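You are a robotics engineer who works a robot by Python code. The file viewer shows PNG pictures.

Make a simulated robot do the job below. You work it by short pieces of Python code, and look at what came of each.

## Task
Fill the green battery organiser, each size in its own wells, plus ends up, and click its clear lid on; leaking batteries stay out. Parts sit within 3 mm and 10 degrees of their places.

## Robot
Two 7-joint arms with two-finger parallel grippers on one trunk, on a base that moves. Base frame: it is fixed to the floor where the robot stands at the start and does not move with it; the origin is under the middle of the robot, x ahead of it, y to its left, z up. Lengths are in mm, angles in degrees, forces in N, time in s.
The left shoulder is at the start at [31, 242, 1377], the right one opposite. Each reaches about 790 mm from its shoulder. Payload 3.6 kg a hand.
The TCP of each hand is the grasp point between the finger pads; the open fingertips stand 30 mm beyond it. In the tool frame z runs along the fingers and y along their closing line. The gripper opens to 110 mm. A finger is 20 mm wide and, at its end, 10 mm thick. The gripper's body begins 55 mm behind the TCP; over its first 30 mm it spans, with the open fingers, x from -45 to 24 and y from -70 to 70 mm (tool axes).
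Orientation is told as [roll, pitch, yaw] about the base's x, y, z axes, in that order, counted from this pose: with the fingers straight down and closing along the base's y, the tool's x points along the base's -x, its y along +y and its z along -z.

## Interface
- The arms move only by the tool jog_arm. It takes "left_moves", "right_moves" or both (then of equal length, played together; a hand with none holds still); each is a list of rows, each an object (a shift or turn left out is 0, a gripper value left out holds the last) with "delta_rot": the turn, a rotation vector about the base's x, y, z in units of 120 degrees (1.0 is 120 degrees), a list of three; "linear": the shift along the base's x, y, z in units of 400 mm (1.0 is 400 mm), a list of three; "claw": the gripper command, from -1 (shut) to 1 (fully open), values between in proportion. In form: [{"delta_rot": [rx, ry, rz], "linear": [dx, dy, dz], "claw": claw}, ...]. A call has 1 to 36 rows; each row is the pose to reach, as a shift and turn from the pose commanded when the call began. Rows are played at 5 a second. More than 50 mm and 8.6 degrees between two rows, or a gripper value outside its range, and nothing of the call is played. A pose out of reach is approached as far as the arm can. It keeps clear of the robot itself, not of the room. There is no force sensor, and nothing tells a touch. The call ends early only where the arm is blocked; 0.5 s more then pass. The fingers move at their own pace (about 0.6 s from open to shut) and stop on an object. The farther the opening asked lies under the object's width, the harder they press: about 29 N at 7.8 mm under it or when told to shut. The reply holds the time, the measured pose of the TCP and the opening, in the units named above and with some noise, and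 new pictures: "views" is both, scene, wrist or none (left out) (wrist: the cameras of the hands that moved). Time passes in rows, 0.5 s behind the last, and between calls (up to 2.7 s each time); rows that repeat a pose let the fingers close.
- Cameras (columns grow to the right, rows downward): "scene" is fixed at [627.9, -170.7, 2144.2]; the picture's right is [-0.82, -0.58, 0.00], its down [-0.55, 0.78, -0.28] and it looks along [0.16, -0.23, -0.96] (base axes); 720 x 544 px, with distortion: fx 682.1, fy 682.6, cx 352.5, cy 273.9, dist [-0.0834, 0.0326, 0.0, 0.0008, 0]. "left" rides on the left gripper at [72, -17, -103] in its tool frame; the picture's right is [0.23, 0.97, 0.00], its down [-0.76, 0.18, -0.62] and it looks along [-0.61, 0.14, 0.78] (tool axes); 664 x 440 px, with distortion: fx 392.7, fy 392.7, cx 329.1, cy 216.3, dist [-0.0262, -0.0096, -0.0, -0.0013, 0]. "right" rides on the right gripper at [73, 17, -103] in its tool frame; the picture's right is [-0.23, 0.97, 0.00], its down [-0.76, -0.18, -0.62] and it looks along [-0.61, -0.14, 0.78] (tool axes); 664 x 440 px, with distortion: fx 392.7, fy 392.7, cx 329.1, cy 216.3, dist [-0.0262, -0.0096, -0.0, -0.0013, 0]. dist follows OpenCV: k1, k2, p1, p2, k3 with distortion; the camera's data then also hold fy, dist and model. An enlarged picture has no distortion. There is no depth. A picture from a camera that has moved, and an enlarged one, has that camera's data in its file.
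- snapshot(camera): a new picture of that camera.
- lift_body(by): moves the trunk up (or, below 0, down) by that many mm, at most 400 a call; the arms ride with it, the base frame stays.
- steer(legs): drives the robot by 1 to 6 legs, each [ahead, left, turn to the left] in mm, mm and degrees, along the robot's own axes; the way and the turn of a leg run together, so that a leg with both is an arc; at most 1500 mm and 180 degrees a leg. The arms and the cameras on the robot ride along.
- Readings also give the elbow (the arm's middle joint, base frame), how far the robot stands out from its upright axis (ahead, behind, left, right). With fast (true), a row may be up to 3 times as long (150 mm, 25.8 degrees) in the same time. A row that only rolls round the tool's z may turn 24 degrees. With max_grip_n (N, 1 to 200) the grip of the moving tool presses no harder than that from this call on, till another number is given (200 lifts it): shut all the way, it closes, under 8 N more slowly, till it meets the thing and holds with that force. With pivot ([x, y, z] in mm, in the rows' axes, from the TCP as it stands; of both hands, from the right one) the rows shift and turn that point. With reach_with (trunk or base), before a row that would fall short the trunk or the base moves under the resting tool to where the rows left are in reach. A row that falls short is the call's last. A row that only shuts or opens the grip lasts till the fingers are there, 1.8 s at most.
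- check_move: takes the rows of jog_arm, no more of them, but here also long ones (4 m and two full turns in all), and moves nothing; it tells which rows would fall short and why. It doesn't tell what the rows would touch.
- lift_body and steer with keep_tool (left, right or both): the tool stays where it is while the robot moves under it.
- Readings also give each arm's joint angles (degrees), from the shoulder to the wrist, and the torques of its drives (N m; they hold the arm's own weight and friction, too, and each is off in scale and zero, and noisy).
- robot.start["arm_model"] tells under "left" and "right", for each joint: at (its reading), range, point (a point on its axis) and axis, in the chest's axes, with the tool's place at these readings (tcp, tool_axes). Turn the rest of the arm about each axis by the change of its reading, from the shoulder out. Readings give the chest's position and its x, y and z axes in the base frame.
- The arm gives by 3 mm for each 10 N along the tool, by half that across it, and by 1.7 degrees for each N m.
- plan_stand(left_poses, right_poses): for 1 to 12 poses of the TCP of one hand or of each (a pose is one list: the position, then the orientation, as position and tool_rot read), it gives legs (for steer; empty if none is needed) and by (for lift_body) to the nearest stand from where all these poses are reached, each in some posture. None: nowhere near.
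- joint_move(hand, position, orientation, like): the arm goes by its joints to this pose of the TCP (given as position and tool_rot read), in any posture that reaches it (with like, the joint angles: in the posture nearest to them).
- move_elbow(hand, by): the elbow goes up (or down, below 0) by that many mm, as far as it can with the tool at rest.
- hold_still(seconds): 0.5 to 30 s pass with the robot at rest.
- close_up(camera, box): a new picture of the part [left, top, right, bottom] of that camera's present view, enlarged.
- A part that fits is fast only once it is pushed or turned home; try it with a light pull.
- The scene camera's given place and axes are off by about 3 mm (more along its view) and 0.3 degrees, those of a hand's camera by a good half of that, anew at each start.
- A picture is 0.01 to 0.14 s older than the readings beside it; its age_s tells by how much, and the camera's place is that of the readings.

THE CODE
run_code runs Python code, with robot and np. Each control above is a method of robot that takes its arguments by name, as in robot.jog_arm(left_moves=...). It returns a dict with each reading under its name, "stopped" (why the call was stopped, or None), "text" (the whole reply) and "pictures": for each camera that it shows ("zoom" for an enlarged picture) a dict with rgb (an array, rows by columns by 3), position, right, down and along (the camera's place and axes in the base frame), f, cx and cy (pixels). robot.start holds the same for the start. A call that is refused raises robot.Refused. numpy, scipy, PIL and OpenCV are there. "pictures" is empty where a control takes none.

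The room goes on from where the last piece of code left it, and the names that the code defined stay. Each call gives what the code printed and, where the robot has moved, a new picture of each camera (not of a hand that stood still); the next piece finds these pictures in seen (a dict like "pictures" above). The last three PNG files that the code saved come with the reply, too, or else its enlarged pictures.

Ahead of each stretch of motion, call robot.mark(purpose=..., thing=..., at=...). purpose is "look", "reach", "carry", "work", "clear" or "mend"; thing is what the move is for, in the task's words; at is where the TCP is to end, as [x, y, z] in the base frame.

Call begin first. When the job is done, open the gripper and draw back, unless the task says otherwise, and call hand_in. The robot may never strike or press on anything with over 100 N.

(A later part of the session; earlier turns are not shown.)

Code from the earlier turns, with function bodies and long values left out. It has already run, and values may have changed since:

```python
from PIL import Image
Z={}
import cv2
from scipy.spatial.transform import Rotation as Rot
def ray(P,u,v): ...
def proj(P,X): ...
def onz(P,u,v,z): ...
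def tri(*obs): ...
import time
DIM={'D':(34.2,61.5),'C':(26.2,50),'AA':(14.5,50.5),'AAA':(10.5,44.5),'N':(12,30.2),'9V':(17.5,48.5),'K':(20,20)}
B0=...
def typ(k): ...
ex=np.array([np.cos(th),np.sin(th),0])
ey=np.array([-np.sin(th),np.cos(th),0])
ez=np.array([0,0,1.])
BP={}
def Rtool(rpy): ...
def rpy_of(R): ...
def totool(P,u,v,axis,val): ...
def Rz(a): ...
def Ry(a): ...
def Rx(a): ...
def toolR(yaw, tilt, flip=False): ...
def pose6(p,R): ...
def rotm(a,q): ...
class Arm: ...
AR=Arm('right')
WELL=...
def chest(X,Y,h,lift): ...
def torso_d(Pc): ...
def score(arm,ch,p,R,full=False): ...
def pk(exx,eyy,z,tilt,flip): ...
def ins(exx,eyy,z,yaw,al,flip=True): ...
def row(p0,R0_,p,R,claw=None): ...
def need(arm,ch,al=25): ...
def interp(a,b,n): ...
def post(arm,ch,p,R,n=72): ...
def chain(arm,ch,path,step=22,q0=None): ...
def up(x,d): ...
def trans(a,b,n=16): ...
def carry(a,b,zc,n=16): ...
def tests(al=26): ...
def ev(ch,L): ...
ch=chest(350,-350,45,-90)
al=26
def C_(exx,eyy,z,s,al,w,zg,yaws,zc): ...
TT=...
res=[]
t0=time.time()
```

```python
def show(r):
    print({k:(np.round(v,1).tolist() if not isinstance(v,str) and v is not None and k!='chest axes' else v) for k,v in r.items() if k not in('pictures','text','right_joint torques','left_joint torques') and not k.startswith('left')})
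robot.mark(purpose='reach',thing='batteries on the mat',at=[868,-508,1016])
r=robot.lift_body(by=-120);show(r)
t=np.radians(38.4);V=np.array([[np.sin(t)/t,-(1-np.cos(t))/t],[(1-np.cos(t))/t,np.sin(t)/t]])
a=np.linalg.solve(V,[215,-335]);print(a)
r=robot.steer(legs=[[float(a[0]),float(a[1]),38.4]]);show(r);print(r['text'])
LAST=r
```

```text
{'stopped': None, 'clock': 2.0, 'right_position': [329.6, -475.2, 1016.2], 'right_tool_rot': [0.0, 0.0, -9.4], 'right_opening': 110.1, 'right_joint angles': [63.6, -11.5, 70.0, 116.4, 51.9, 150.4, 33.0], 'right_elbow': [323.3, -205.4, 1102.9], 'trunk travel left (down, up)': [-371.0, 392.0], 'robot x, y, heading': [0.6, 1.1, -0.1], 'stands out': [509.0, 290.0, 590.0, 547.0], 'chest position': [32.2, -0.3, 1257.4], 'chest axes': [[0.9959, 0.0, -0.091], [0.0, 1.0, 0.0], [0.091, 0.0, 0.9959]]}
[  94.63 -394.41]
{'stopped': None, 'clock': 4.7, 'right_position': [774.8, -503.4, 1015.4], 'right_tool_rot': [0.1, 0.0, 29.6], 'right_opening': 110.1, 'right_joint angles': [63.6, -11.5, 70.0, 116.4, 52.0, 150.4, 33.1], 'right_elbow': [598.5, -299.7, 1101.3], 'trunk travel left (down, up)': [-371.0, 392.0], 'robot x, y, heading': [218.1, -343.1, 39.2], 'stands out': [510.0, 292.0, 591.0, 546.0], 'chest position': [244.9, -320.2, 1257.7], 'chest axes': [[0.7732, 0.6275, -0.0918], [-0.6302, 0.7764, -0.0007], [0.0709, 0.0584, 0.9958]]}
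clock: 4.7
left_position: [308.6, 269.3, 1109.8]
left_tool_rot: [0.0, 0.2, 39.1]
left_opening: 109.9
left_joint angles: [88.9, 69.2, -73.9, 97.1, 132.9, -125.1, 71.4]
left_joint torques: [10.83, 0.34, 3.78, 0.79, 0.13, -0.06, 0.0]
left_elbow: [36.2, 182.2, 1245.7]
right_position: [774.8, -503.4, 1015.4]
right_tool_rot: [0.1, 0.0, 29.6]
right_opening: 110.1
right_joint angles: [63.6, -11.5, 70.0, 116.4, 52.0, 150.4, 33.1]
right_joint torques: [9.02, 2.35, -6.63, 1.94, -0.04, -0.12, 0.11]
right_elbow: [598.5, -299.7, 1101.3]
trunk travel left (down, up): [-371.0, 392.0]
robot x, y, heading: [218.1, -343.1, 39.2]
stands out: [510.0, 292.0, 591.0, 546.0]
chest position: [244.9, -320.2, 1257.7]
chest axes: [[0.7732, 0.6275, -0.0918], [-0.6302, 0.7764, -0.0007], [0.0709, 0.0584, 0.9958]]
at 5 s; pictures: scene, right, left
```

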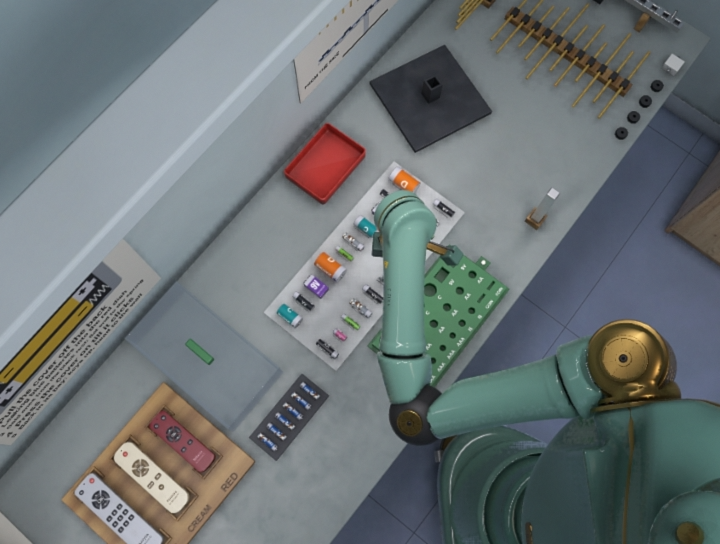

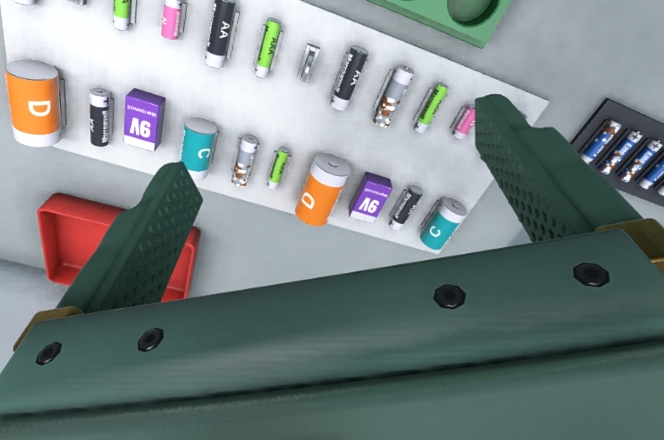

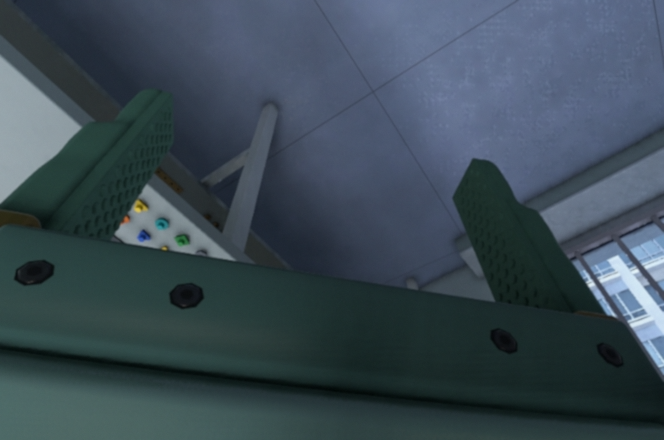

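```python
VIEW1=dict(seen); ST1=LAST
def cu(n,cam,b):
    r=robot.close_up(camera=cam,box=[int(x) for x in b]);Z[n]=r['pictures']['zoom'];return Z[n]
cu('base','scene',[400,380,620,544])
cu('h1','right',[0,0,300,200])
cu('h2','right',[240,20,560,260])
```

```text
at 5 s; pictures: 106_zoom.png, 107_zoom.png, 108_zoom.png
```

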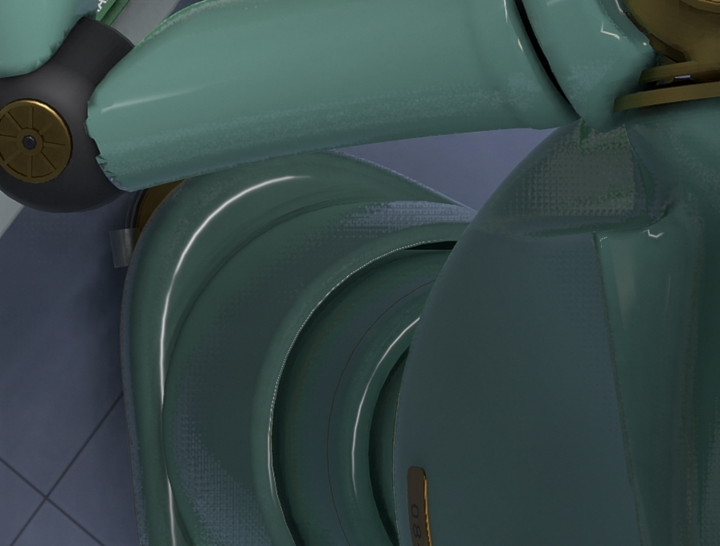

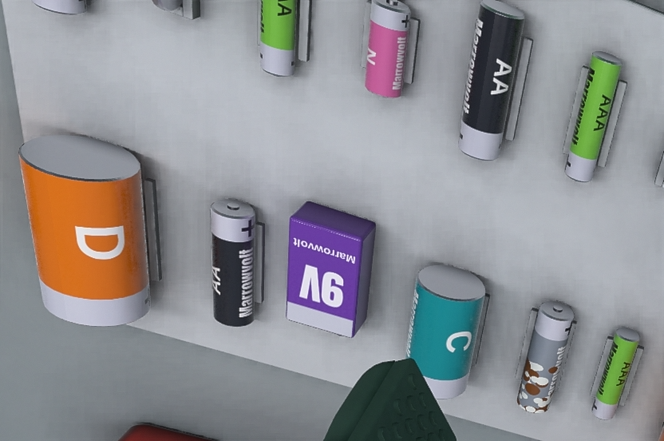

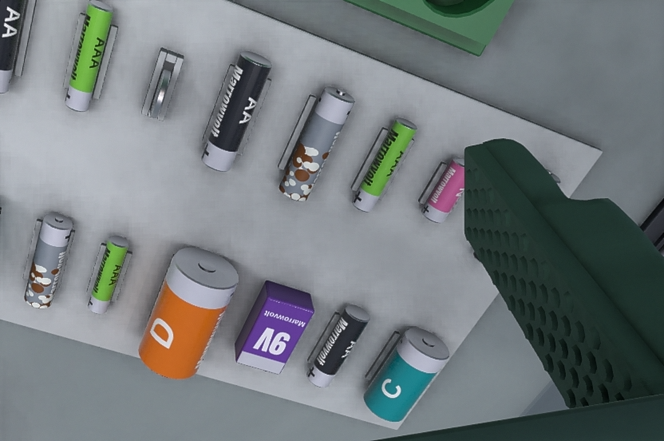

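```python
x0,y0,h0=ST1['robot x, y, heading']
for z in(100,250):
    print(z,[ (Rz(-h0)@(onz(Z['base'],u,v,z)-[x0,y0,z]))[:2].round(0).tolist() for u,v in[(140,540),(122,400),(125,290),(112,245),(135,215),(160,195),(240,157),(330,150),(400,175),(470,212)]])
for z in(700,900,1100,1250):
    print(z,[ (Rz(-h0)@(onz(Z['base'],u,v,z)-[x0,y0,z]))[:2].round(0).tolist() for u,v in[(258,450),(290,330),(400,235),(398,500),(420,310),(480,205)]])
cu('h3','right',[240,10,340,90])
cu('h4','right',[150,0,250,80])
cu('h5','right',[310,35,430,135])
```

```text
100 [[185.0, 88.0], [188.0, -29.0], [176.0, -122.0], [184.0, -162.0], [160.0, -187.0], [135.0, -203.0], [58.0, -232.0], [-25.0, -233.0], [-86.0, -206.0], [-145.0, -169.0]]
250 [[202.0, 72.0], [206.0, -36.0], [194.0, -123.0], [201.0, -160.0], [180.0, -183.0], [157.0, -198.0], [85.0, -224.0], [8.0, -225.0], [-49.0, -200.0], [-103.0, -166.0]]
700 [[176.0, -22.0], [147.0, -92.0], [69.0, -145.0], [93.0, 13.0], [63.0, -98.0], [15.0, -160.0]]
900 [[211.0, -36.0], [186.0, -97.0], [119.0, -142.0], [139.0, -6.0], [114.0, -102.0], [72.0, -155.0]]
1100 [[246.0, -51.0], [225.0, -101.0], [168.0, -140.0], [185.0, -25.0], [164.0, -106.0], [129.0, -151.0]]
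1250 [[272.0, -61.0], [254.0, -105.0], [205.0, -138.0], [220.0, -40.0], [202.0, -109.0], [172.0, -147.0]]
at 5 s; pictures: 109_zoom.png, 110_zoom.png, 111_zoom.png
```

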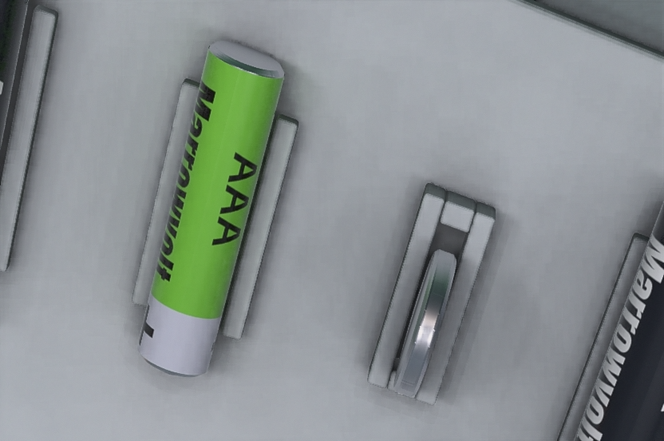

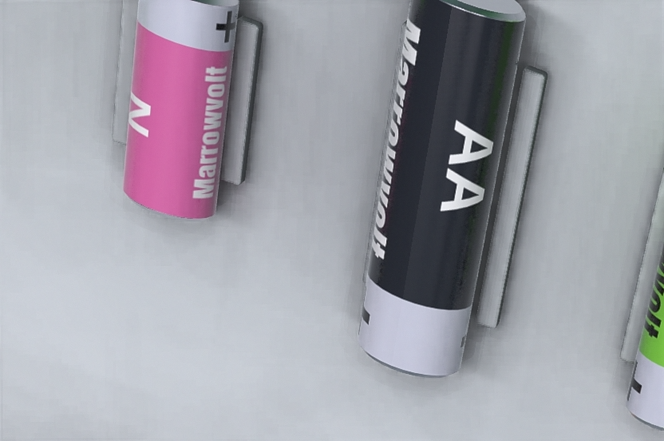

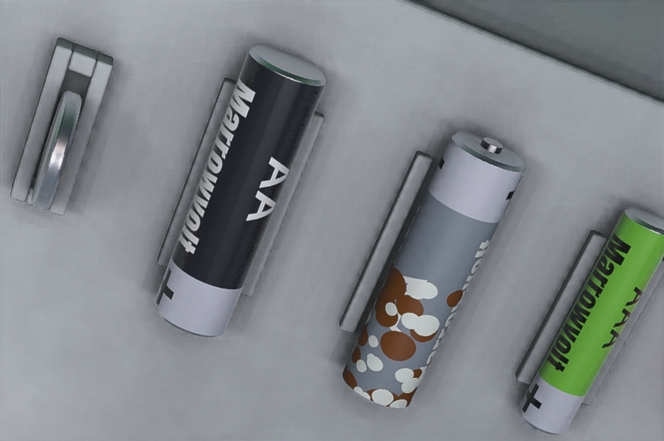

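```python
def chest(X,Y,h,lift):
    b=np.interp(-lift,[0,120,200,300,400],[11,32,55,95,155]);pit=np.interp(-lift,[0,120,200,300,400],[1.8,5.2,9,15,24])
    return np.array([X,Y,1377+lift])+Rz(h)@[b,0,0],Rz(h)@Ry(pit)
def torso_d(Pc):
    q=np.abs(Pc-[0,0,-150])-[60,60,400]
    return np.linalg.norm(np.maximum(q,0),axis=-1)-100
TT['A']=[C_(940,-665,815,1,26,(741,-421),850,(55,80),880),C_(940,-535,812,1,26,(741,-506),842,(55,80),875),C_(912,-420,815,-1,30,(741,-372),850,(55,80),880),C_(914,-290,812,-1,30,(741,-465),842,(55,80),915)]
res=[];t0=time.time()
for h in(30,39,48):
  for X in(335,350,365):
    for Y in range(-350,-269,20):
      o=[]
      for ph in'VAB':
          v={l:ev(chest(X,Y,h,l),TT[ph]) for l in((-120,) if ph!='B' else(-120,-90,-60))}
          l=max(v,key=lambda l:v[l][0]);o.append((round(float(v[l][0]),1),l,v[l][1]))
      res.append((round(sum(x[0] for x in o)),h,X,Y,o))
res.sort(key=lambda r:-r[0]);print(time.time()-t0)
for r in res[:14]:print(r)
```

```text
96.76652145385742
(25, 39, 365, -350, [(5.0, -120, [[5], [7]]), (12.5, -120, [[12, 12], [13, 13], [8, 15], [6, 15]]), (7.6, -60, [[4, 8], [-1, 9], [2, 12], [5, 11], [1, 10], [-1, 13], [4, 10]])])
(25, 39, 365, -330, [(2.8, -120, [[5], [3]]), (13.4, -120, [[13, 13], [13, 14], [8, 16], [7, 16]]), (8.6, -60, [[10, 11], [4, 9], [2, 20], [5, 12], [0, 10], [-1, 12], [4, 10]])])
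(23, 39, 350, -350, [(6.4, -120, [[6], [8]]), (12.2, -120, [[13, 13], [12, 14], [9, 17], [7, 12]]), (4.8, -90, [[6, 8], [0, 5], [1, 10], [14, 12], [-1, 8], [-1, 11], [4, 10]])])
(23, 39, 365, -310, [(1.2, -120, [[5], [1]]), (13.3, -120, [[12, 13], [13, 12], [9, 17], [8, 17]]), (8.6, -60, [[9, 12], [4, 9], [2, 12], [6, 12], [2, 10], [-1, 12], [5, 11]])])
(22, 30, 365, -330, [(7.8, -120, [[8], [9]]), (9.3, -120, [[9, 9], [12, 12], [10, 18], [7, 17]]), (5.1, -90, [[5, 5], [2, 6], [5, 13], [8, 12], [3, 9], [-1, 13], [7, 13]])])
(22, 39, 365, -290, [(4.6, -120, [[5], [7]]), (9.7, -120, [[10, 10], [13, 13], [10, 17], [9, 17]]), (7.3, -60, [[9, 13], [4, 7], [11, 12], [8, 12], [4, 10], [-1, 11], [6, 12]])])
(22, 48, 335, -350, [(3.3, -120, [[5], [3]]), (11.4, -120, [[11, 11], [13, 12], [9, 17], [8, 18]]), (7.7, -60, [[9, 9], [5, 9], [14, 12], [3, 10], [1, 8], [-1, 12], [10, 8]])])
(20, 30, 365, -350, [(7.1, -120, [[7], [8]]), (11.8, -120, [[12, 12], [12, 12], [10, 17], [6, 12]]), (1.0, -120, [[2, 4], [-1, 1], [0, 9], [6, 13], [-1, 2], [-1, 7], [4, 12]])])
(20, 30, 365, -310, [(7.3, -120, [[7], [7]]), (6.6, -120, [[7, 7], [12, 12], [10, 19], [9, 19]]), (6.2, -90, [[7, 8], [1, 6], [5, 12], [10, 13], [5, 10], [-1, 12], [7, 14]])])
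(20, 39, 335, -350, [(7.9, -120, [[8], [9]]), (6.8, -120, [[7, 7], [13, 12], [10, 19], [8, 19]]), (5.0, -90, [[5, 5], [2, 7], [4, 12], [6, 13], [4, 10], [-1, 13], [16, 12]])])
(20, 39, 350, -330, [(5.0, -120, [[6], [5]]), (10.4, -120, [[10, 10], [12, 12], [9, 18], [8, 19]]), (4.7, -90, [[5, 8], [-1, 5], [2, 11], [17, 12], [4, 9], [-1, 10], [3, 11]])])
(20, 39, 365, -270, [(4.9, -120, [[5], [7]]), (5.8, -120, [[6, 6], [12, 13], [11, 14], [10, 17]]), (9.0, -60, [[9, 2], [4, 10], [12, 12], [9, 13], [5, 11], [8, 11], [6, 14]])])
(20, 48, 350, -350, [(1.2, -120, [[4], [1]]), (12.7, -120, [[11, 16], [11, 13], [8, 16], [6, 16]]), (5.8, -60, [[9, 11], [3, 8], [10, 17], [1, 8], [-1, 6], [-1, 10], [10, 6]])])
(19, 48, 365, -310, [(2.4, -120, [[2], [10]]), (12.6, -120, [[8, 13], [11, 13], [9, 13], [6, 13]]), (4.2, -60, [[7, 1], [2, 5], [13, 14], [7, 13], [-1, 4], [-1, 6], [-1, 7]])])
at 5 s; pictures: none, as the robot has not moved
```

```python
def tiles(cam,box,zoom):
    W,H=(720,544) if cam=='scene' else (664,440)
    w,h=W/zoom,H/zoom;l,t,r_,b=box;out=[]
    nx=max(1,int(np.ceil((r_-l)/w*1.0)));ny=max(1,int(np.ceil((b-t)/h*1.0)))
    for i in range(nx):
        for j in range(ny):
            x=l+(r_-l-w)*(i/(nx-1) if nx>1 else .5);y=t+(b-t-h)*(j/(ny-1) if ny>1 else .5)
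            x=min(max(x,0),W-w);y=min(max(y,0),H-h)
            out.append(robot.close_up(camera=cam,box=[int(x),int(y),int(x+w),int(y+h)])['pictures']['zoom'])
    return out
T1h=tiles('right',[0,0,664,290],3)
T1s=tiles('scene',[330,170,510,400],5)
ORDER=[('Db','D0',30,75),('Da','D1',26,65),('Cb','C0',30,75),('Ca','C1',26,65),('9Vb','9V0',28,0),('9Va','9V1',28,0),
('AAf','AA0',25,50),('AAb','AA1',22,50),('AAe','AA2',25,50),('AAd','AA3',25,50),('AAa','AA4',25,50),('AAc','AA5',25,50),
('AAAd','AAA0',22,70),('AAAa','AAA1',22,70),('AAAc','AAA2',22,70),('AAAb','AAA3',22,70),('Nb','N0',20,70),('Na','N1',20,70)]
Tt=np.array([ex,ey,ez])
def seq(items):
    path=[];prev=None;idx=[]
    for b,w,al,yaw in items:
        s=B0[b][3];c=Tt@BP[b];L=DIM[typ(b)][1]
        a=pk(c[0]+s*(L/2-12),c[1],c[2],-al*s,s>0);wv=Tt@np.r_[WELL[w],0]
        e=ins(wv[0],wv[1],804+L-12,yaw,al)
        if prev is not None: path+=interp(prev,up(prev,45),1)+interp(up(prev,45),up(a,75),16)+interp(up(a,75),a,2)[:-1]
        idx.append(len(path));path+=carry(a,e,880 if w[0] in'DC9' else 908);idx.append(len(path)-1);prev=e
    return path,idx
for nm,lift,items in[('A',-120,ORDER[:6]),('B',-65,ORDER[6:])]:
    path,idx=seq(items);ch=chest(360,-340,39,lift)
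    L0=post(AR,ch,*path[0])
    for sg in(1,-1):
        _post=post
        def post(arm,ch,p,R,n=72,_p=_post,sg=sg):
            o=_p(arm,ch,p,R,n)
            if o is None:return None
            g=o[0][:,5]*sg>0
            return (o[0][g],o[1][g],o[2][g]) if g.any() else None
        s,o=chain(AR,ch,path,step=28);post=_post
        print(nm,sg,s)
        if s>0:
            for i in idx: print('   ',o[i][0].round(0),o[i][1].round(0),round(o[i][2]))
        elif isinstance(o[0],int):print(o,idx)
Image.fromarray(T1s[1]['rgb']).save('a.png')
```

```text
A 1 -1
[180, 181] [0, 20, 39, 59, 78, 98, 117, 137, 156, 176, 195, 215]
A -1 -1
[180, 181] [0, 20, 39, 59, 78, 98, 117, 137, 156, 176, 195, 215]
B 1 -1
[8, 243] [0, 20, 39, 59, 78, 98, 117, 137, 156, 176, 195, 215, 234, 254, 273, 293, 312, 332, 351, 371, 390, 410, 429, 449]
B -1 -1.0
at 5 s; pictures: a.png
```

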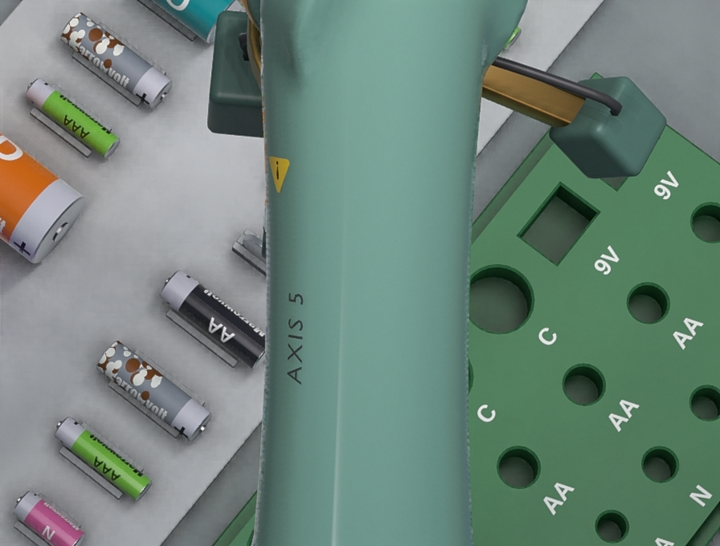

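```python
def seq(items):
    path=[];prev=None;idx=[]
    for b,w,al,yaw in items:
        s=B0[b][3];c=Tt@BP[b];L=DIM[typ(b)][1]
        a=pk(c[0]+s*(L/2-12),c[1],c[2],-al*s,s>0);wv=Tt@np.r_[WELL[w],0]
        e=ins(wv[0],wv[1],804+L-12,yaw,al)
        if prev is not None: path+=carry(a,prev,885,24)[::-1][1:-1]
        idx.append(len(path));path+=carry(a,e,880 if w[0] in'DC9' else 905,24);idx.append(len(path)-1);prev=e
    return path,idx
_post=post
def chain_sg(ch,path,sg,step=28):
    global post
    def post(arm,ch,p,R,n=72):
        o=_post(arm,ch,p,R,n)
        if o is None:return None
        g=o[0][:,5]*sg>0
        return (o[0][g],o[1][g],o[2][g]) if g.any() else None
    try: return chain(AR,ch,path,step=step)
    finally: post=_post
for nm,lift,items in[('A',-110,ORDER[:6]),('B',-65,ORDER[6:])]:
    path,idx=seq(items);ch=chest(360,-340,39,lift)
    for sg in(1,-1):
        print(nm,sg,[round(float(chain_sg(ch,path[i:j+1],sg)[0])) for i,j in zip(idx[:-1],idx[1:])])
        s,o=chain_sg(ch,path,sg);print(s)
        if s>0:
            for i in idx: print('   ',o[i][0].round(0),o[i][1].round(0),round(o[i][2]))
```

```text
A 1 [-1, 12, 12, 4, 4, 13, 14, 12, 5, -1, -1]
-1.0
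A -1 [16, -1, -1, 16, 16, -1, -1, -1, 5, 5, 8]
-1.0
B 1 [-1, -1, -1, -1, -1, 11, 10, -1, -1, 11, 12, -1, -1, 12, 12, 12, 12, 13, 12, -1, -1, -1, -1]
-1
B -1 [12, 6, 6, 11, 8, -1, -1, 11, 11, 2, -1, 11, 10, 18, 10, 4, -1, -1, -1, 13, 9, 13, 12]
-1.0
at 5 s; pictures: none, as the robot has not moved
```

```python
def one(b,w,al,yaw):
    s=B0[b][3];c=Tt@BP[b];L=DIM[typ(b)][1]
    a=pk(c[0]+s*(L/2-12),c[1],c[2],-al*s,s>0);wv=Tt@np.r_[WELL[w],0]
    return a,ins(wv[0],wv[1],804+L-12,yaw,al)
for lift,items in[(-110,ORDER[:6]),(-65,ORDER[6:])]:
    ch=chest(360,-340,39,lift)
    for b,w,al,_ in items:
        v=[]
        for yaw in(-15,0,15,30,45,60,75,90):
            a,e=one(b,w,al,yaw);s,o=chain_sg(ch,carry(a,e,880 if w[0] in'DC9' else 905,24),-1);v.append(round(float(s)))
        print(b,w,v)
ch=chest(360,-340,39,-110)
a,e=one('Da','D1',26,65);pth=carry(a,e,880,24)
for x in pth[::3]:
    o=post(AR,ch,*x,36);g=o[0][:,5]<0
    print([ (q.round().astype(int).tolist()) for q in o[0][g][::3]])
```

```text
Db D0 [-1, -1, -1, -1, 9, 12, 16, 20]
Da D1 [-1, -1, 5, 8, -1, -1, -1, -1]
Cb C0 [-1, -1, -1, 9, 12, 13, 16, 27]
Ca C1 [-1, 6, 7, -1, -1, -1, -1, -1]
9Vb 9V0 [7, 5, 5, 8, -1, -1, -1, -1]
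9Va 9V1 [6, 8, 1, -1, -1, 1, -1, -1]
AAf AA0 [-1, -1, -1, -1, 11, 12, 13, 12]
AAb AA1 [-1, -1, -1, 6, 6, 6, 6, -1]
AAe AA2 [-1, -1, 3, 4, 6, -1, 2, -1]
AAd AA3 [-1, -1, 4, -1, 3, -1, -1, -1]
AAa AA4 [-1, -1, 1, 4, 9, 14, 13, 13]
AAc AA5 [2, 10, 14, 6, 8, -1, -1, -1]
AAAd AAA0 [-1, -1, -1, -1, 4, 8, 11, 15]
AAAa AAA1 [-1, -1, -1, -1, 11, 8, 3, -1]
AAAc AAA2 [-1, -1, -1, 3, 1, -1, 14, -1]
AAAb AAA3 [-1, -1, -1, -1, -1, -1, -1, -1]
Nb N0 [-1, -1, -1, 4, 5, 7, 10, -1]
Na N1 [-1, -1, -1, 1, 4, 9, 12, 12]
[[46, 28, 79, 46, -2, -132, -167], [74, 34, 130, 46, -87, -93, 169], [77, 68, -137, 46, 163, -83, -158], [47, 71, -80, 46, 139, -96, -146], [22, 65, -30, 46, 119, -112, -137], [17, 54, 3, 46, 101, -129, -131], [21, 43, 27, 46, 80, -143, -131], [30, 35, 50, 46, 51, -147, -141], [42, 29, 71, 46, 12, -137, -160]]
[[-64, 106, 10, 65, 157, -77, -158], [66, 23, 99, 65, -41, -119, 165], [82, 27, 118, 65, -77, -96, 155], [96, 37, 136, 65, -112, -78, 157], [42, 84, -71, 65, 136, -94, -142], [0, 71, -3, 65, 122, -117, -129], [4, 55, 19, 65, 113, -144, -118]]
[[-65, 137, -39, 83, -124, -52, 131], [-25, 104, -27, 83, 149, -54, -171], [103, 96, -132, 83, 126, -76, -152], [60, 16, 94, 83, -17, -128, 152], [80, 20, 112, 83, -55, -99, 131], [98, 29, 127, 83, -87, -73, 124], [115, 43, 141, 83, -124, -52, 131], [-39, 73, 26, 83, 118, -93, -144], [-18, 56, 30, 83, 109, -121, -134], [-1, 40, 41, 83, 106, -153, -123]]
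[[-60, 138, -43, 97, -99, -47, 92], [-38, 121, -40, 97, -150, -27, 117], [61, 103, -100, 97, 123, -49, -169], [123, 115, -138, 97, 110, -76, -156], [149, 131, -139, 97, 104, -106, -148], [169, 147, -131, 97, 101, -137, -142], [66, 12, 103, 97, -14, -125, 129], [87, 20, 118, 97, -49, -94, 105], [107, 32, 131, 97, -78, -65, 92], [127, 48, 139, 97, -113, -39, 95], [165, 69, 134, 97, 161, -28, 156], [-38, 54, 40, 97, 105, -96, -151], [-17, 38, 45, 97, 102, -126, -144], [2, 24, 56, 97, 104, -162, -134]]
[[-60, 136, -44, 107, -74, -56, 59], [-33, 120, -47, 107, -105, -27, 58], [20, 108, -77, 107, 155, -14, 137], [125, 128, -136, 107, 101, -69, -169], [148, 145, -133, 107, 98, -100, -164], [71, 12, 113, 107, -6, -128, 109], [92, 23, 126, 107, -40, -97, 80], [113, 38, 134, 107, -66, -66, 63], [137, 55, 135, 107, -92, -37, 56], [-64, 57, 45, 107, 103, -59, -171], [-39, 41, 45, 107, 99, -89, -166], [-18, 25, 53, 107, 98, -121, -161], [3, 13, 65, 107, 101, -155, -155]]
[[-64, 133, -42, 114, -57, -73, 38], [-33, 116, -50, 114, -79, -42, 25], [33, 107, -95, 114, -119, -13, 36], [104, 124, -137, 114, 104, -32, 164], [128, 142, -137, 114, 98, -62, 172], [81, 19, 127, 114, -9, -127, 81], [101, 35, 136, 114, -41, -94, 52], [124, 53, 138, 114, -65, -63, 33], [163, 69, 121, 114, -88, -32, 24]]
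[[-56, 117, -38, 117, -63, -71, 14], [11, 103, -85, 117, -87, -39, 4], [86, 115, -141, 117, -143, -12, 34], [112, 135, -145, 117, 113, -27, 134], [81, 24, 138, 117, 1, -141, 68], [99, 43, 145, 117, -37, -104, 33], [124, 63, 142, 117, -63, -71, 14], [-61, 38, 36, 117, 107, -37, 140], [-43, 20, 45, 117, 102, -69, 150], [-24, 4, 58, 117, 102, -102, 156], [-1, -6, 75, 117, 108, -138, 165]]
[[-49, 99, -36, 117, -76, -66, -4], [131, 81, 144, 117, -76, -66, -4], [-56, 28, 31, 117, 122, -39, 108], [-41, 9, 43, 117, 112, -70, 125], [-21, -7, 60, 117, 111, -103, 136]]
[[-63, 41, 16, 121, 159, -17, 59], [-53, 18, 27, 121, 116, -43, 105], [-38, -3, 42, 121, 110, -75, 119]]
[[152, 98, 130, 123, -78, -53, -31], [-52, 75, -21, 123, -86, -42, -33], [-61, 50, 3, 123, -136, -13, -9], [-53, 16, 20, 123, 110, -36, 103], [-41, -6, 35, 123, 105, -69, 115]]
at 5 s; pictures: none, as the robot has not moved
```

```python
def fam(ch,x,n=72):
    o=_post(AR,ch,*x,n)
    if o is None: return None
    Q,E,s=o
    c,Rc=ch;d=np.linalg.norm(Rc.T@(x[0]+x[1]@AR.wl-c)-AR.S)
    mg=np.minimum(Q-AR.rng[:,0],AR.rng[:,1]-Q).min(1)
    s=np.minimum.reduce([mg,(-Q[:,5]-20),80-Q[:,1],100-np.abs(Q[:,2]),s*1.5])
    i=s.argmax();return s[i],Q[i],E[i]
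def fs(ch,x):
    o=fam(ch,x,36);return -9 if o is None else o[0]
res=[];t0=time.time()
for h in(25,32,39,46,53):
  for X in(345,360,375):
    for Y in(-380,-350,-320,-290,-260):
      o=[]
      for items,lifts in((ORDER[:6],(-140,-115,-90)),(ORDER[6:],(-90,-65,-40))):
        best=(-99,)
        for l in lifts:
          ch=chest(X,Y,h,l);pm=[];im=[]
          for b,w,al,_ in items:
            a,_e=one(b,w,al,0);pm.append(fs(ch,a))
            if pm[-1]<0:break
            im.append(max((min(fs(ch,e),fs(ch,up(e,35))),y) for y in((0,) if w[0]=='9' else(15,35,55,75)) for e in[one(b,w,al,y)[1]]))
          if pm[-1]<0:continue
          s=min(min(pm),min(im)[0])
          if s>best[0]:best=(round(float(s),1),l,round(float(min(pm))),round(float(min(im)[0])),[y for _,y in im])
        o.append(best)
      res.append((round(o[0][0]+o[1][0]),h,X,Y,o))
res.sort(key=lambda r:-r[0]);print(time.time()-t0)
for r in res[:20]:print(r)
```

```text
57.28060555458069
(36, 53, 360, -380, [(14.9, -90, 27, 15, [75, 75, 35, 15, 0, 0]), (20.7, -65, 24, 21, [55, 55, 35, 35, 15, 15, 75, 55, 55, 55, 55, 35])])
(36, 53, 375, -380, [(13.8, -90, 25, 14, [75, 35, 35, 15, 0, 0]), (22.2, -40, 23, 22, [55, 55, 55, 35, 35, 15, 75, 75, 55, 55, 55, 35])])
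(35, 46, 375, -380, [(15.1, -90, 29, 15, [75, 75, 75, 75, 0, 0]), (20.2, -65, 24, 20, [55, 55, 35, 35, 15, 15, 75, 75, 55, 55, 55, 35])])
(35, 46, 375, -320, [(12.4, -90, 20, 12, [75, 75, 75, 75, 0, 0]), (22.6, -40, 24, 23, [55, 35, 35, 15, 15, 15, 55, 55, 55, 35, 35, 35])])
(35, 53, 360, -350, [(13.9, -90, 21, 14, [75, 35, 15, 15, 0, 0]), (21.5, -40, 23, 22, [55, 55, 35, 35, 15, 15, 75, 55, 55, 55, 35, 35])])
(35, 53, 375, -350, [(14.0, -90, 24, 14, [75, 35, 35, 15, 0, 0]), (21.3, -40, 21, 23, [55, 55, 35, 35, 15, 15, 75, 55, 55, 55, 35, 35])])
(34, 46, 360, -350, [(13.8, -90, 18, 14, [75, 75, 75, 75, 0, 0]), (20.0, -65, 22, 20, [55, 35, 35, 15, 15, 15, 55, 55, 55, 35, 35, 35])])
(34, 46, 375, -350, [(15.6, -90, 27, 16, [75, 75, 75, 75, 0, 0]), (18.8, -65, 25, 19, [55, 55, 35, 35, 15, 15, 75, 55, 55, 55, 35, 35])])
(34, 53, 345, -380, [(15.2, -90, 19, 15, [75, 75, 75, 75, 0, 0]), (19.0, -65, 22, 19, [55, 55, 35, 35, 15, 15, 75, 55, 55, 55, 35, 35])])
(34, 53, 360, -320, [(12.2, -90, 12, 13, [75, 15, 15, 15, 0, 0]), (21.3, -40, 23, 21, [55, 35, 35, 15, 15, 15, 55, 55, 55, 35, 35, 15])])
(34, 53, 375, -320, [(12.7, -90, 21, 13, [75, 35, 15, 15, 0, 0]), (21.0, -40, 21, 22, [55, 35, 35, 15, 15, 15, 55, 55, 55, 35, 35, 55])])
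(33, 53, 375, -290, [(11.2, -90, 11, 13, [35, 15, 15, 75, 0, 0]), (21.5, -40, 22, 21, [55, 35, 35, 15, 15, 35, 55, 55, 35, 35, 55, 55])])
(32, 39, 375, -350, [(15.0, -90, 21, 15, [75, 75, 75, 75, 0, 0]), (16.8, -90, 21, 17, [75, 55, 35, 15, 15, 75, 55, 55, 55, 35, 35, 35])])
(32, 39, 375, -320, [(12.0, -90, 15, 12, [75, 75, 75, 75, 0, 0]), (20.2, -65, 22, 20, [55, 35, 35, 15, 75, 75, 55, 55, 35, 35, 35, 15])])
(32, 46, 360, -380, [(14.9, -90, 21, 15, [75, 75, 75, 75, 0, 0]), (17.0, -90, 21, 17, [75, 55, 35, 35, 15, 15, 75, 55, 55, 55, 35, 35])])
(31, 39, 375, -380, [(14.5, -90, 15, 15, [75, 75, 75, 75, 0, 0]), (16.9, -90, 20, 17, [75, 55, 35, 35, 15, 75, 75, 55, 55, 55, 35, 35])])
(31, 46, 360, -320, [(10.8, -90, 11, 11, [75, 75, 75, 75, 0, 0]), (19.8, -65, 27, 20, [55, 35, 35, 15, 15, 75, 55, 55, 35, 35, 35, 15])])
(31, 46, 375, -290, [(11.1, -90, 11, 11, [75, 75, 75, 75, 0, 0]), (20.0, -40, 25, 20, [35, 35, 15, 15, 15, 75, 55, 55, 35, 35, 35, 15])])
(31, 53, 345, -350, [(11.7, -90, 12, 15, [75, 75, 75, 75, 0, 0]), (19.3, -65, 24, 19, [55, 35, 35, 15, 15, 15, 55, 55, 55, 35, 35, 35])])
(30, 53, 360, -290, [(9.5, -115, 11, 9, [75, 75, 75, 75, 0, 0]), (20.6, -40, 23, 21, [35, 35, 15, 15, 15, 35, 55, 55, 35, 35, 55, 55])])
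at 5 s; pictures: none, as the robot has not moved
```

```python
ch=chest(372,-360,48,-85)
for b,w,al,_ in ORDER:
    a,_e=one(b,w,al,0);o=fam(ch,a)
    print(b,round(o[0]),o[1].round(0),'|',w,[round(float(min(fs(ch,e),fs(ch,up(e,35))))) for y in(0,15,30,45,60,75,90) for e in[one(b,w,al,y)[1]]])
a,_=one('Db','D0',30,75);pre=(a[0]-a[1][:,2]*60+[0,0,40],a[1]);q1=fam(ch,pre)[1];print(pre[0],q1)
q0=np.array(ST1['right_joint angles'])
for t in np.linspace(0,1,11):
    p,R,pts=AR.fk(q0+(q1-q0)*t);print((ch[1]@(p+R[:,2]*30)+ch[0]).round(0),(ch[1]@pts[3]+ch[0]).round(0),(ch[1]@pts[5]+ch[0]).round(0))
```

```text
Db 28 [-19.  49. -12. 116.  32. -86. 109.] | D0 [-9, -9, 8, 12, 14, 17, 22]
Da 27 [  -7.   53.   21.   53.  102. -124. -132.] | D1 [-9, -9, 15, 15, 11, 16, 22]
Cb 40 [  10.   38.  -32.  104.   36. -100.  115.] | C0 [-9, 14, 16, 10, 10, 15, 22]
Ca 34 [   3.   46.   11.   66.  104. -130. -109.] | C1 [10, 19, 14, 6, 11, 18, 25]
9Vb 34 [  30.   45.  -28.   57.  110. -118. -100.] | 9V0 [17, 16, 9, 6, 12, 19, 24]
9Va 32 [  -3.   48.   15.   63.  105. -130. -116.] | 9V1 [16, 11, 7, 8, 15, 19, 21]
AAf 30 [  15.   42.  -52.  114.   45. -111.  138.] | AA0 [-9, -9, -9, 15, 18, 17, 19]
AAb 42 [  29.   38.  -19.   62.   98. -120.  -95.] | AA1 [-9, -9, -9, 22, 17, 13, 17]
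AAe 38 [  -5.   42.    1.   93.  104. -124.  -87.] | AA2 [-9, -9, 20, 16, 12, 10, 17]
AAd 37 [ -22.   43.   18.   94.  104. -123. -100.] | AA3 [-9, 8, 20, 13, 8, 11, 18]
AAa 34 [-32.  13.  44. 109.  48. -75.  36.] | AA4 [1, 22, 16, 13, 7, 14, 19]
AAc 35 [ -31.   38.   38.   83.  101. -128. -122.] | AA5 [21, 19, 16, 10, 10, 14, 17]
AAAd 40 [   6.   40.  -11.   92.   99. -121.  -80.] | AAA0 [-9, -9, -9, -9, 22, 22, 15]
AAAa 38 [   8.   42.    4.   72.   99. -126. -102.] | AAA1 [-9, -9, -9, 4, 22, 17, 13]
AAAc 39 [ -19.   41.   13.   98.  100. -121.  -95.] | AAA2 [-9, -9, -9, 20, 19, 12, 12]
AAAb 36 [ -28.   35.   33.   93.   99. -128. -111.] | AAA3 [-9, -9, -9, 23, 17, 13, 13]
Nb 42 [  10.   38.  -16.   93.   96. -120.  -76.] | N0 [-9, -9, 17, 23, 19, 14, 16]
Na 21 [-43.   9.  32. 123.  42. -78.  52.] | N1 [-9, -9, 24, 23, 16, 11, 16]
[ 867.33 -419.48  932.21] [-19.7   70.18 -15.41 135.87  48.31 -99.94 132.83]
[ 945. -435. 1026.] [ 738. -262. 1141.] [ 942. -439. 1246.]
[ 934. -585. 1082.] [ 756. -306. 1105.] [ 938. -464. 1265.]
[ 924. -678. 1207.] [ 768. -356. 1076.] [ 931. -472. 1285.]
[ 922. -677. 1358.] [ 774. -410. 1056.] [ 923. -465. 1298.]
[ 929. -580. 1474.] [ 776. -465. 1045.] [ 912. -447. 1300.]
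[ 941. -424. 1505.] [ 775. -520. 1046.] [ 900. -423. 1289.]
[ 948. -272. 1430.] [ 773. -571. 1057.] [ 884. -400. 1263.]
[ 941. -185. 1276.] [ 773. -616. 1077.] [ 864. -384. 1226.]
[ 922. -194. 1101.] [ 773. -653. 1105.] [ 838. -381. 1181.]
[ 898. -288.  965.] [ 777. -680. 1139.] [ 807. -392. 1136.]
[ 882. -420.  906.] [ 785. -698. 1176.] [ 772. -420. 1097.]
at 5 s; pictures: none, as the robot has not moved
```

```python
def chest_of(r):
    A=np.array(r['chest axes']).T;U,_,V=np.linalg.svd(A);return np.array(r['chest position']),U@V
ch=chest(372,-360,48,-65)
for b,w,al,_ in ORDER[:8]:
    a,_e=one(b,w,al,0);o=fam(ch,a);print(b,round(o[0]),end='; ')
a,_=one('Db','D0',30,75);pre=(a[0]-a[1][:,2]*60+[0,0,55],a[1])
o=_post(AR,ch,*pre);i=np.abs(o[0]-[-19,52,-12,125,35,-88,112]).sum(1).argmin();q1=o[0][i];print(pre[0],q1)
robot.mark(purpose='reach',thing='D battery',at=(Tt.T@pre[0]).tolist())
r=robot.lift_body(by=55);show(r);LAST=r
c,Rc=chest_of(r);p,R,_=AR.fk(q1);p=Rc@p+c;R=Rc@R;print(p,rpy_of(R))
try:
    r=robot.joint_move(hand='right',position=p.tolist(),orientation=rpy_of(R).tolist(),like=q1.tolist());show(r);LAST=r
    CMD=[p,R]
except robot.Refused as e: print('refused',e)
```

```text
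Db 32; Da 19; Cb 45; Ca 36; 9Vb 24; 9Va 34; AAf 35; AAb 32; [ 867.33 -419.48  947.21] [ -24.58   52.12   -2.73  134.62   46.08 -106.12  117.09]
{'stopped': None, 'clock': 6.0, 'right_position': [775.3, -503.6, 1069.2], 'right_tool_rot': [0.1, 0.0, 29.5], 'right_opening': 110.1, 'right_joint angles': [61.8, -11.6, 69.4, 114.1, 53.6, 149.1, 36.6], 'right_elbow': [590.0, -306.0, 1157.2], 'trunk travel left (down, up)': [-426.0, 337.0], 'robot x, y, heading': [217.7, -342.9, 39.1], 'stands out': [511.0, 292.0, 585.0, 547.0], 'chest position': [236.6, -328.1, 1313.4], 'chest axes': [[0.7755, 0.6286, -0.0591], [-0.6297, 0.7768, -0.0002], [0.0458, 0.0373, 0.9983]]}
[ 700.52 -477.3   949.86] [  0.21 -30.18  -9.08]
{'stopped': None, 'clock': 11.6, 'right_position': [700.7, -477.2, 949.7], 'right_tool_rot': [0.1, -30.4, -9.0], 'right_opening': 110.1, 'right_joint angles': [-24.7, 49.8, -1.5, 134.8, 45.5, -107.0, 115.0], 'right_elbow': [497.6, -731.4, 1117.5], 'trunk travel left (down, up)': [-426.0, 337.0], 'robot x, y, heading': [217.7, -342.9, 39.1], 'stands out': [510.0, 292.0, 585.0, 558.0], 'chest position': [235.9, -329.0, 1312.1], 'chest axes': [[0.7755, 0.6287, -0.0589], [-0.6297, 0.7768, -0.0001], [0.0457, 0.0371, 0.9983]]}
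at 12 s; pictures: scene, right, left
```

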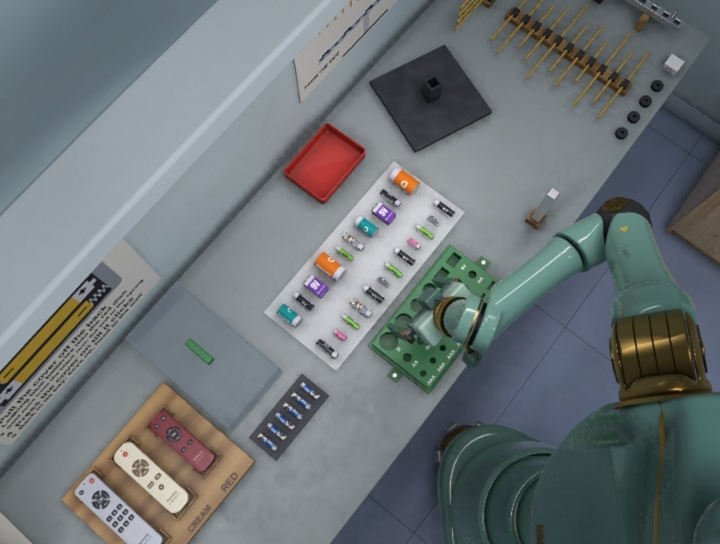

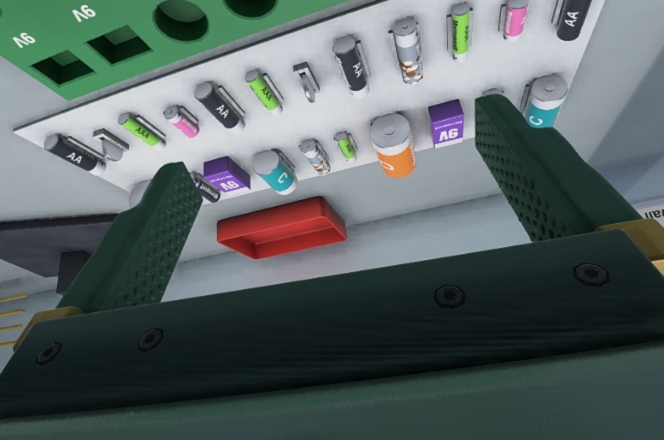

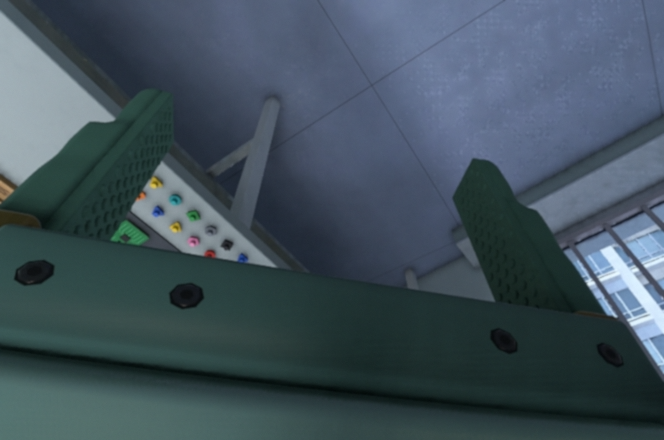

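```python
VIEW2=dict(seen);ST2=LAST;T2h=tiles('right',[0,0,664,200],3)
x0,y0,h0=LAST['robot x, y, heading'];tg=Tt.T@[372,-360,0];dh=44.4-h0
d=(Rz(-h0)@(tg-[x0,y0,0]))[:2];t=np.radians(dh);V=np.array([[np.sin(t)/t,-(1-np.cos(t))/t],[(1-np.cos(t))/t,np.sin(t)/t]])
a=np.linalg.solve(V,d);print(tg,a,dh)
r=robot.steer(legs=[[float(a[0]),float(a[1]),float(dh)]]);show(r);LAST=r
Image.fromarray(T2h[2]['rgb']).save('a.png')
```

```text
[ 348.66 -382.65    0.  ] [  71.26 -116.9 ] 5.299999999999997
{'stopped': None, 'clock': 13.5, 'right_position': [840.9, -472.9, 950.5], 'right_tool_rot': [0.2, -30.1, -3.6], 'right_opening': 110.1, 'right_joint angles': [-24.6, 49.8, -1.4, 134.8, 45.9, -107.0, 115.0], 'right_elbow': [662.3, -747.2, 1118.2], 'trunk travel left (down, up)': [-426.0, 337.0], 'robot x, y, heading': [348.5, -383.7, 44.6], 'stands out': [510.0, 327.0, 586.0, 557.0], 'chest position': [363.4, -367.4, 1313.0], 'chest axes': [[0.7133, 0.6984, -0.0585], [-0.6997, 0.7145, -0.0007], [0.0413, 0.0414, 0.9983]]}
at 13 s; pictures: scene, right, left, a.png
```

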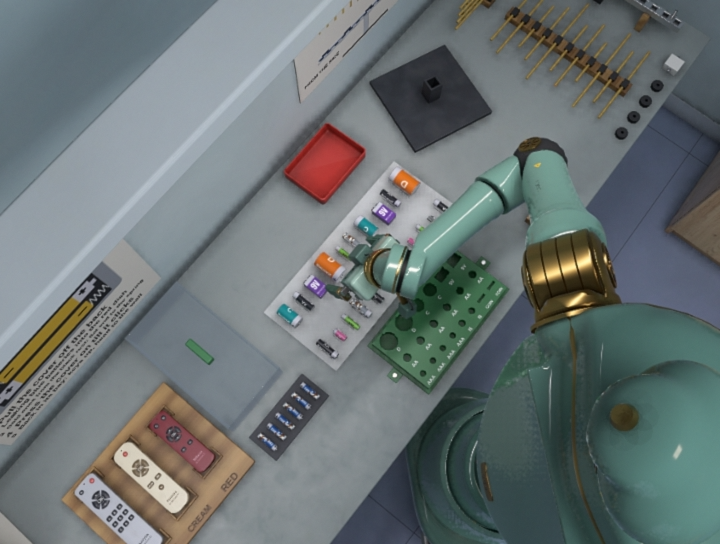

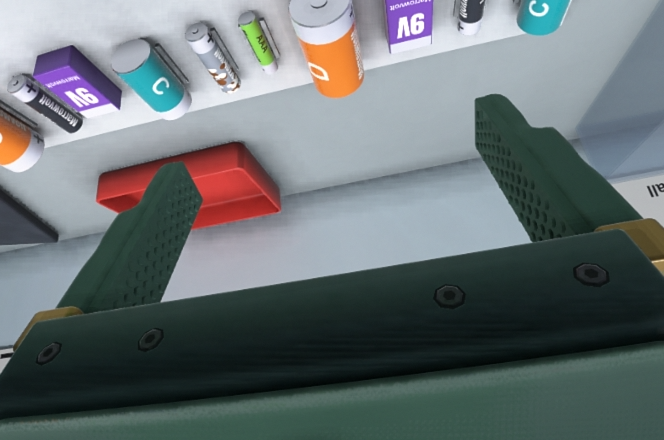

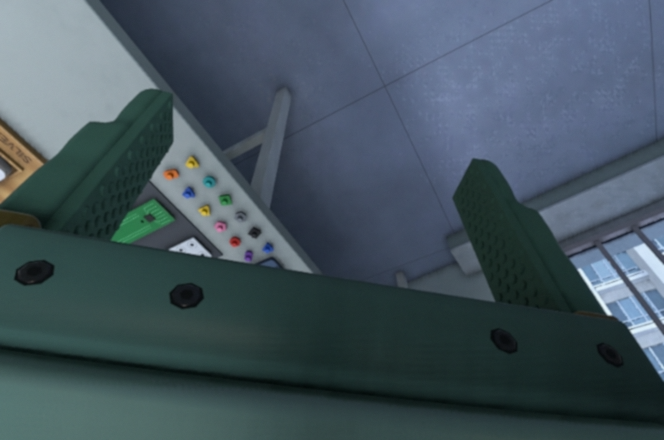

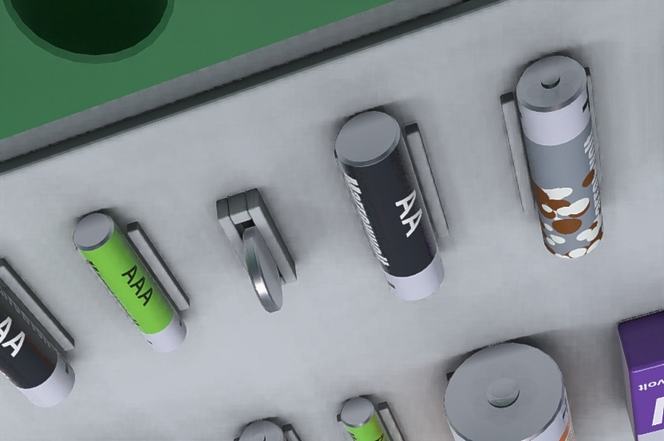

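```python
from scipy.ndimage import map_coordinates,gaussian_filter
from scipy.sparse import lil_matrix
VIEW3=dict(seen);ST3=LAST;T3h=tiles('right',[0,0,664,170],3)
def camM(P):
    M=np.array([P['right'],P['down'],P['along']],float).T;U,_,V=np.linalg.svd(M);return U@V
def feat(P,t):
    c=P.setdefault('_f',{})
    if t not in c:
        I=gaussian_filter(P['rgb'].astype(float),(.7,.7,0));r,g,b=I[...,0],I[...,1],I[...,2];s=r+g+b+40
        c[t]={'D':lambda:(r-b)/s,'C':lambda:(g-r)/s*1.5,'AAA':lambda:(g-b)/s,'N':lambda:(r-g)/s*2,'9V':lambda:(b-g)/s*2,'AA':lambda:-s/900,'well':lambda:-np.log(g+10)/2,'lum':lambda:s/900}[t]()
    return c[t]
def pj(P,o,M,X):
    c=(X-o)@M;return np.stack([P['cx']+P['f']*c[:,0]/c[:,2],P['cy']+P['f']*c[:,1]/c[:,2]],1),c[:,2]
def search(P,t,uv,n,w,thr=.05,signed=True):
    F=feat(P,t);s=np.arange(-w-2,w+2.01,.5)
    pts=uv[:,None]+n[:,None]*s[None,:,None];H,W=F.shape
    ins_=(pts[...,0].min(1)>1)&(pts[...,0].max(1)<W-2)&(pts[...,1].min(1)>1)&(pts[...,1].max(1)<H-2)
    v=map_coordinates(F,[pts[...,1]-PO,pts[...,0]-PO],order=1,mode='nearest')
    g=v[:,:-6]-v[:,6:];sg=s[3:-3]
    if not signed:g=np.abs(g)
    gw=g*np.exp(-.5*(sg/(1.3*w))**2);i=np.clip(gw.argmax(1),2,len(sg)-3);k=np.arange(len(uv))
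    ww=np.stack([np.maximum(g[k,i+j]-.6*g[k,i],0) for j in range(-2,3)],1)+1e-9
    d=sg[i]+.5*(ww@np.arange(-2,3))/ww.sum(1)
    return uv+n*d[:,None],ins_&(g[k,i]>thr)
PO=0.0
def cyl_pts(c,a,r,s0,s1,o,n=10):
    # outline of the can between s0 and s1 along a: points, tangents, inward reference points
    v=o-c;v=v-(v@a)*a;d=np.linalg.norm(v);v/=d;u=np.cross(a,v);ph=np.arccos(r/d)
    ss=np.linspace(s0,s1,n+2)[1:-1];X=[];T=[];I=[]
    for sg in(1,-1):
        e=np.cos(ph)*v+sg*np.sin(ph)*u;X.append(c+r*e+ss[:,None]*a);T.append(np.tile(a,(n,1)));I.append(c+ss[:,None]*a)
    an=np.linspace(-ph*.8,ph*.8,n)[:,None];e=np.cos(an)*v+np.sin(an)*u
    for s,di in((s0,1),(s1,-1)):
        X.append(c+s*a+r*e);T.append(np.cross(a,e));I.append(c+(s+di)*a+r*e)
    return np.concatenate(X),np.concatenate(T),np.concatenate(I)
def circ_pts(c,r,n=20):
    an=np.arange(n)*2*np.pi/n;e=np.c_[np.cos(an),np.sin(an),0*an]
    return c+r*e,np.c_[-e[:,1],e[:,0],0*an],np.tile(c,(n,1))
def meas(P,o,M,t,X,T,I,wmm,thr=.05,signed=True):
    uv,z=pj(P,o,M,X)
    if (z<10).any() or uv[:,0].max()<0 or uv[:,1].max()<0 or uv[:,0].min()>720 or uv[:,1].min()>546: return None
    tt=pj(P,o,M,X+T*.1)[0]-uv;n=np.c_[-tt[:,1],tt[:,0]];n/=np.linalg.norm(n,axis=1)[:,None]
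    n*=np.sign(((uv-pj(P,o,M,I)[0])*n).sum(1)+1e-12)[:,None]
    m,ok=search(P,t,uv,n,max(2.5,wmm*P['f']/z.mean()),thr,signed)
    return (m,n,ok) if ok.sum()>2 else None
def corr(P,x):
    M=camM(P);return np.array(P['position'],float)+M@x[3:6],M@Rot.from_rotvec(np.radians(x[:3])).as_matrix()
def overlay(P,sets,name=None,scale=1):
    im=P['rgb'].copy()
    if scale!=1: im=cv2.resize(im,None,fx=scale,fy=scale,interpolation=cv2.INTER_CUBIC)
    for uv,col in sets:
        for u,v in uv:
            if abs(u)<5e3 and abs(v)<5e3: cv2.circle(im,(int(round(((u-PO+.5)*scale-.5)*16)),int(round(((v-PO+.5)*scale-.5)*16))),18,col,-1,cv2.LINE_AA,4)
    if name: Image.fromarray(im).save(name)
    return im
CYL=[k for k in B0 if typ(k) in('D','C','AA','AAA','N') and k[0]!='L']
def tcyl(k):
    r,L=DIM[typ(k)][0]/2,DIM[typ(k)][1];return BP[k],ex*B0[k][3],r,-L/2+.8,L/2-L*.22
for nm,P in(('a.png',T1h[3]),('b.png',T2h[2]),('c.png',Z['m2'])):
    o,M=corr(P,np.zeros(6))
    overlay(P,[(pj(P,o,M,cyl_pts(*tcyl(k),o)[0])[0],(255,0,0)) for k in CYL]+[(pj(P,o,M,circ_pts(np.r_[WELL['C0'],822.8],14.5)[0])[0],(255,255,0))],nm)
```

```text
at 13 s; pictures: a.png, b.png, c.png
```

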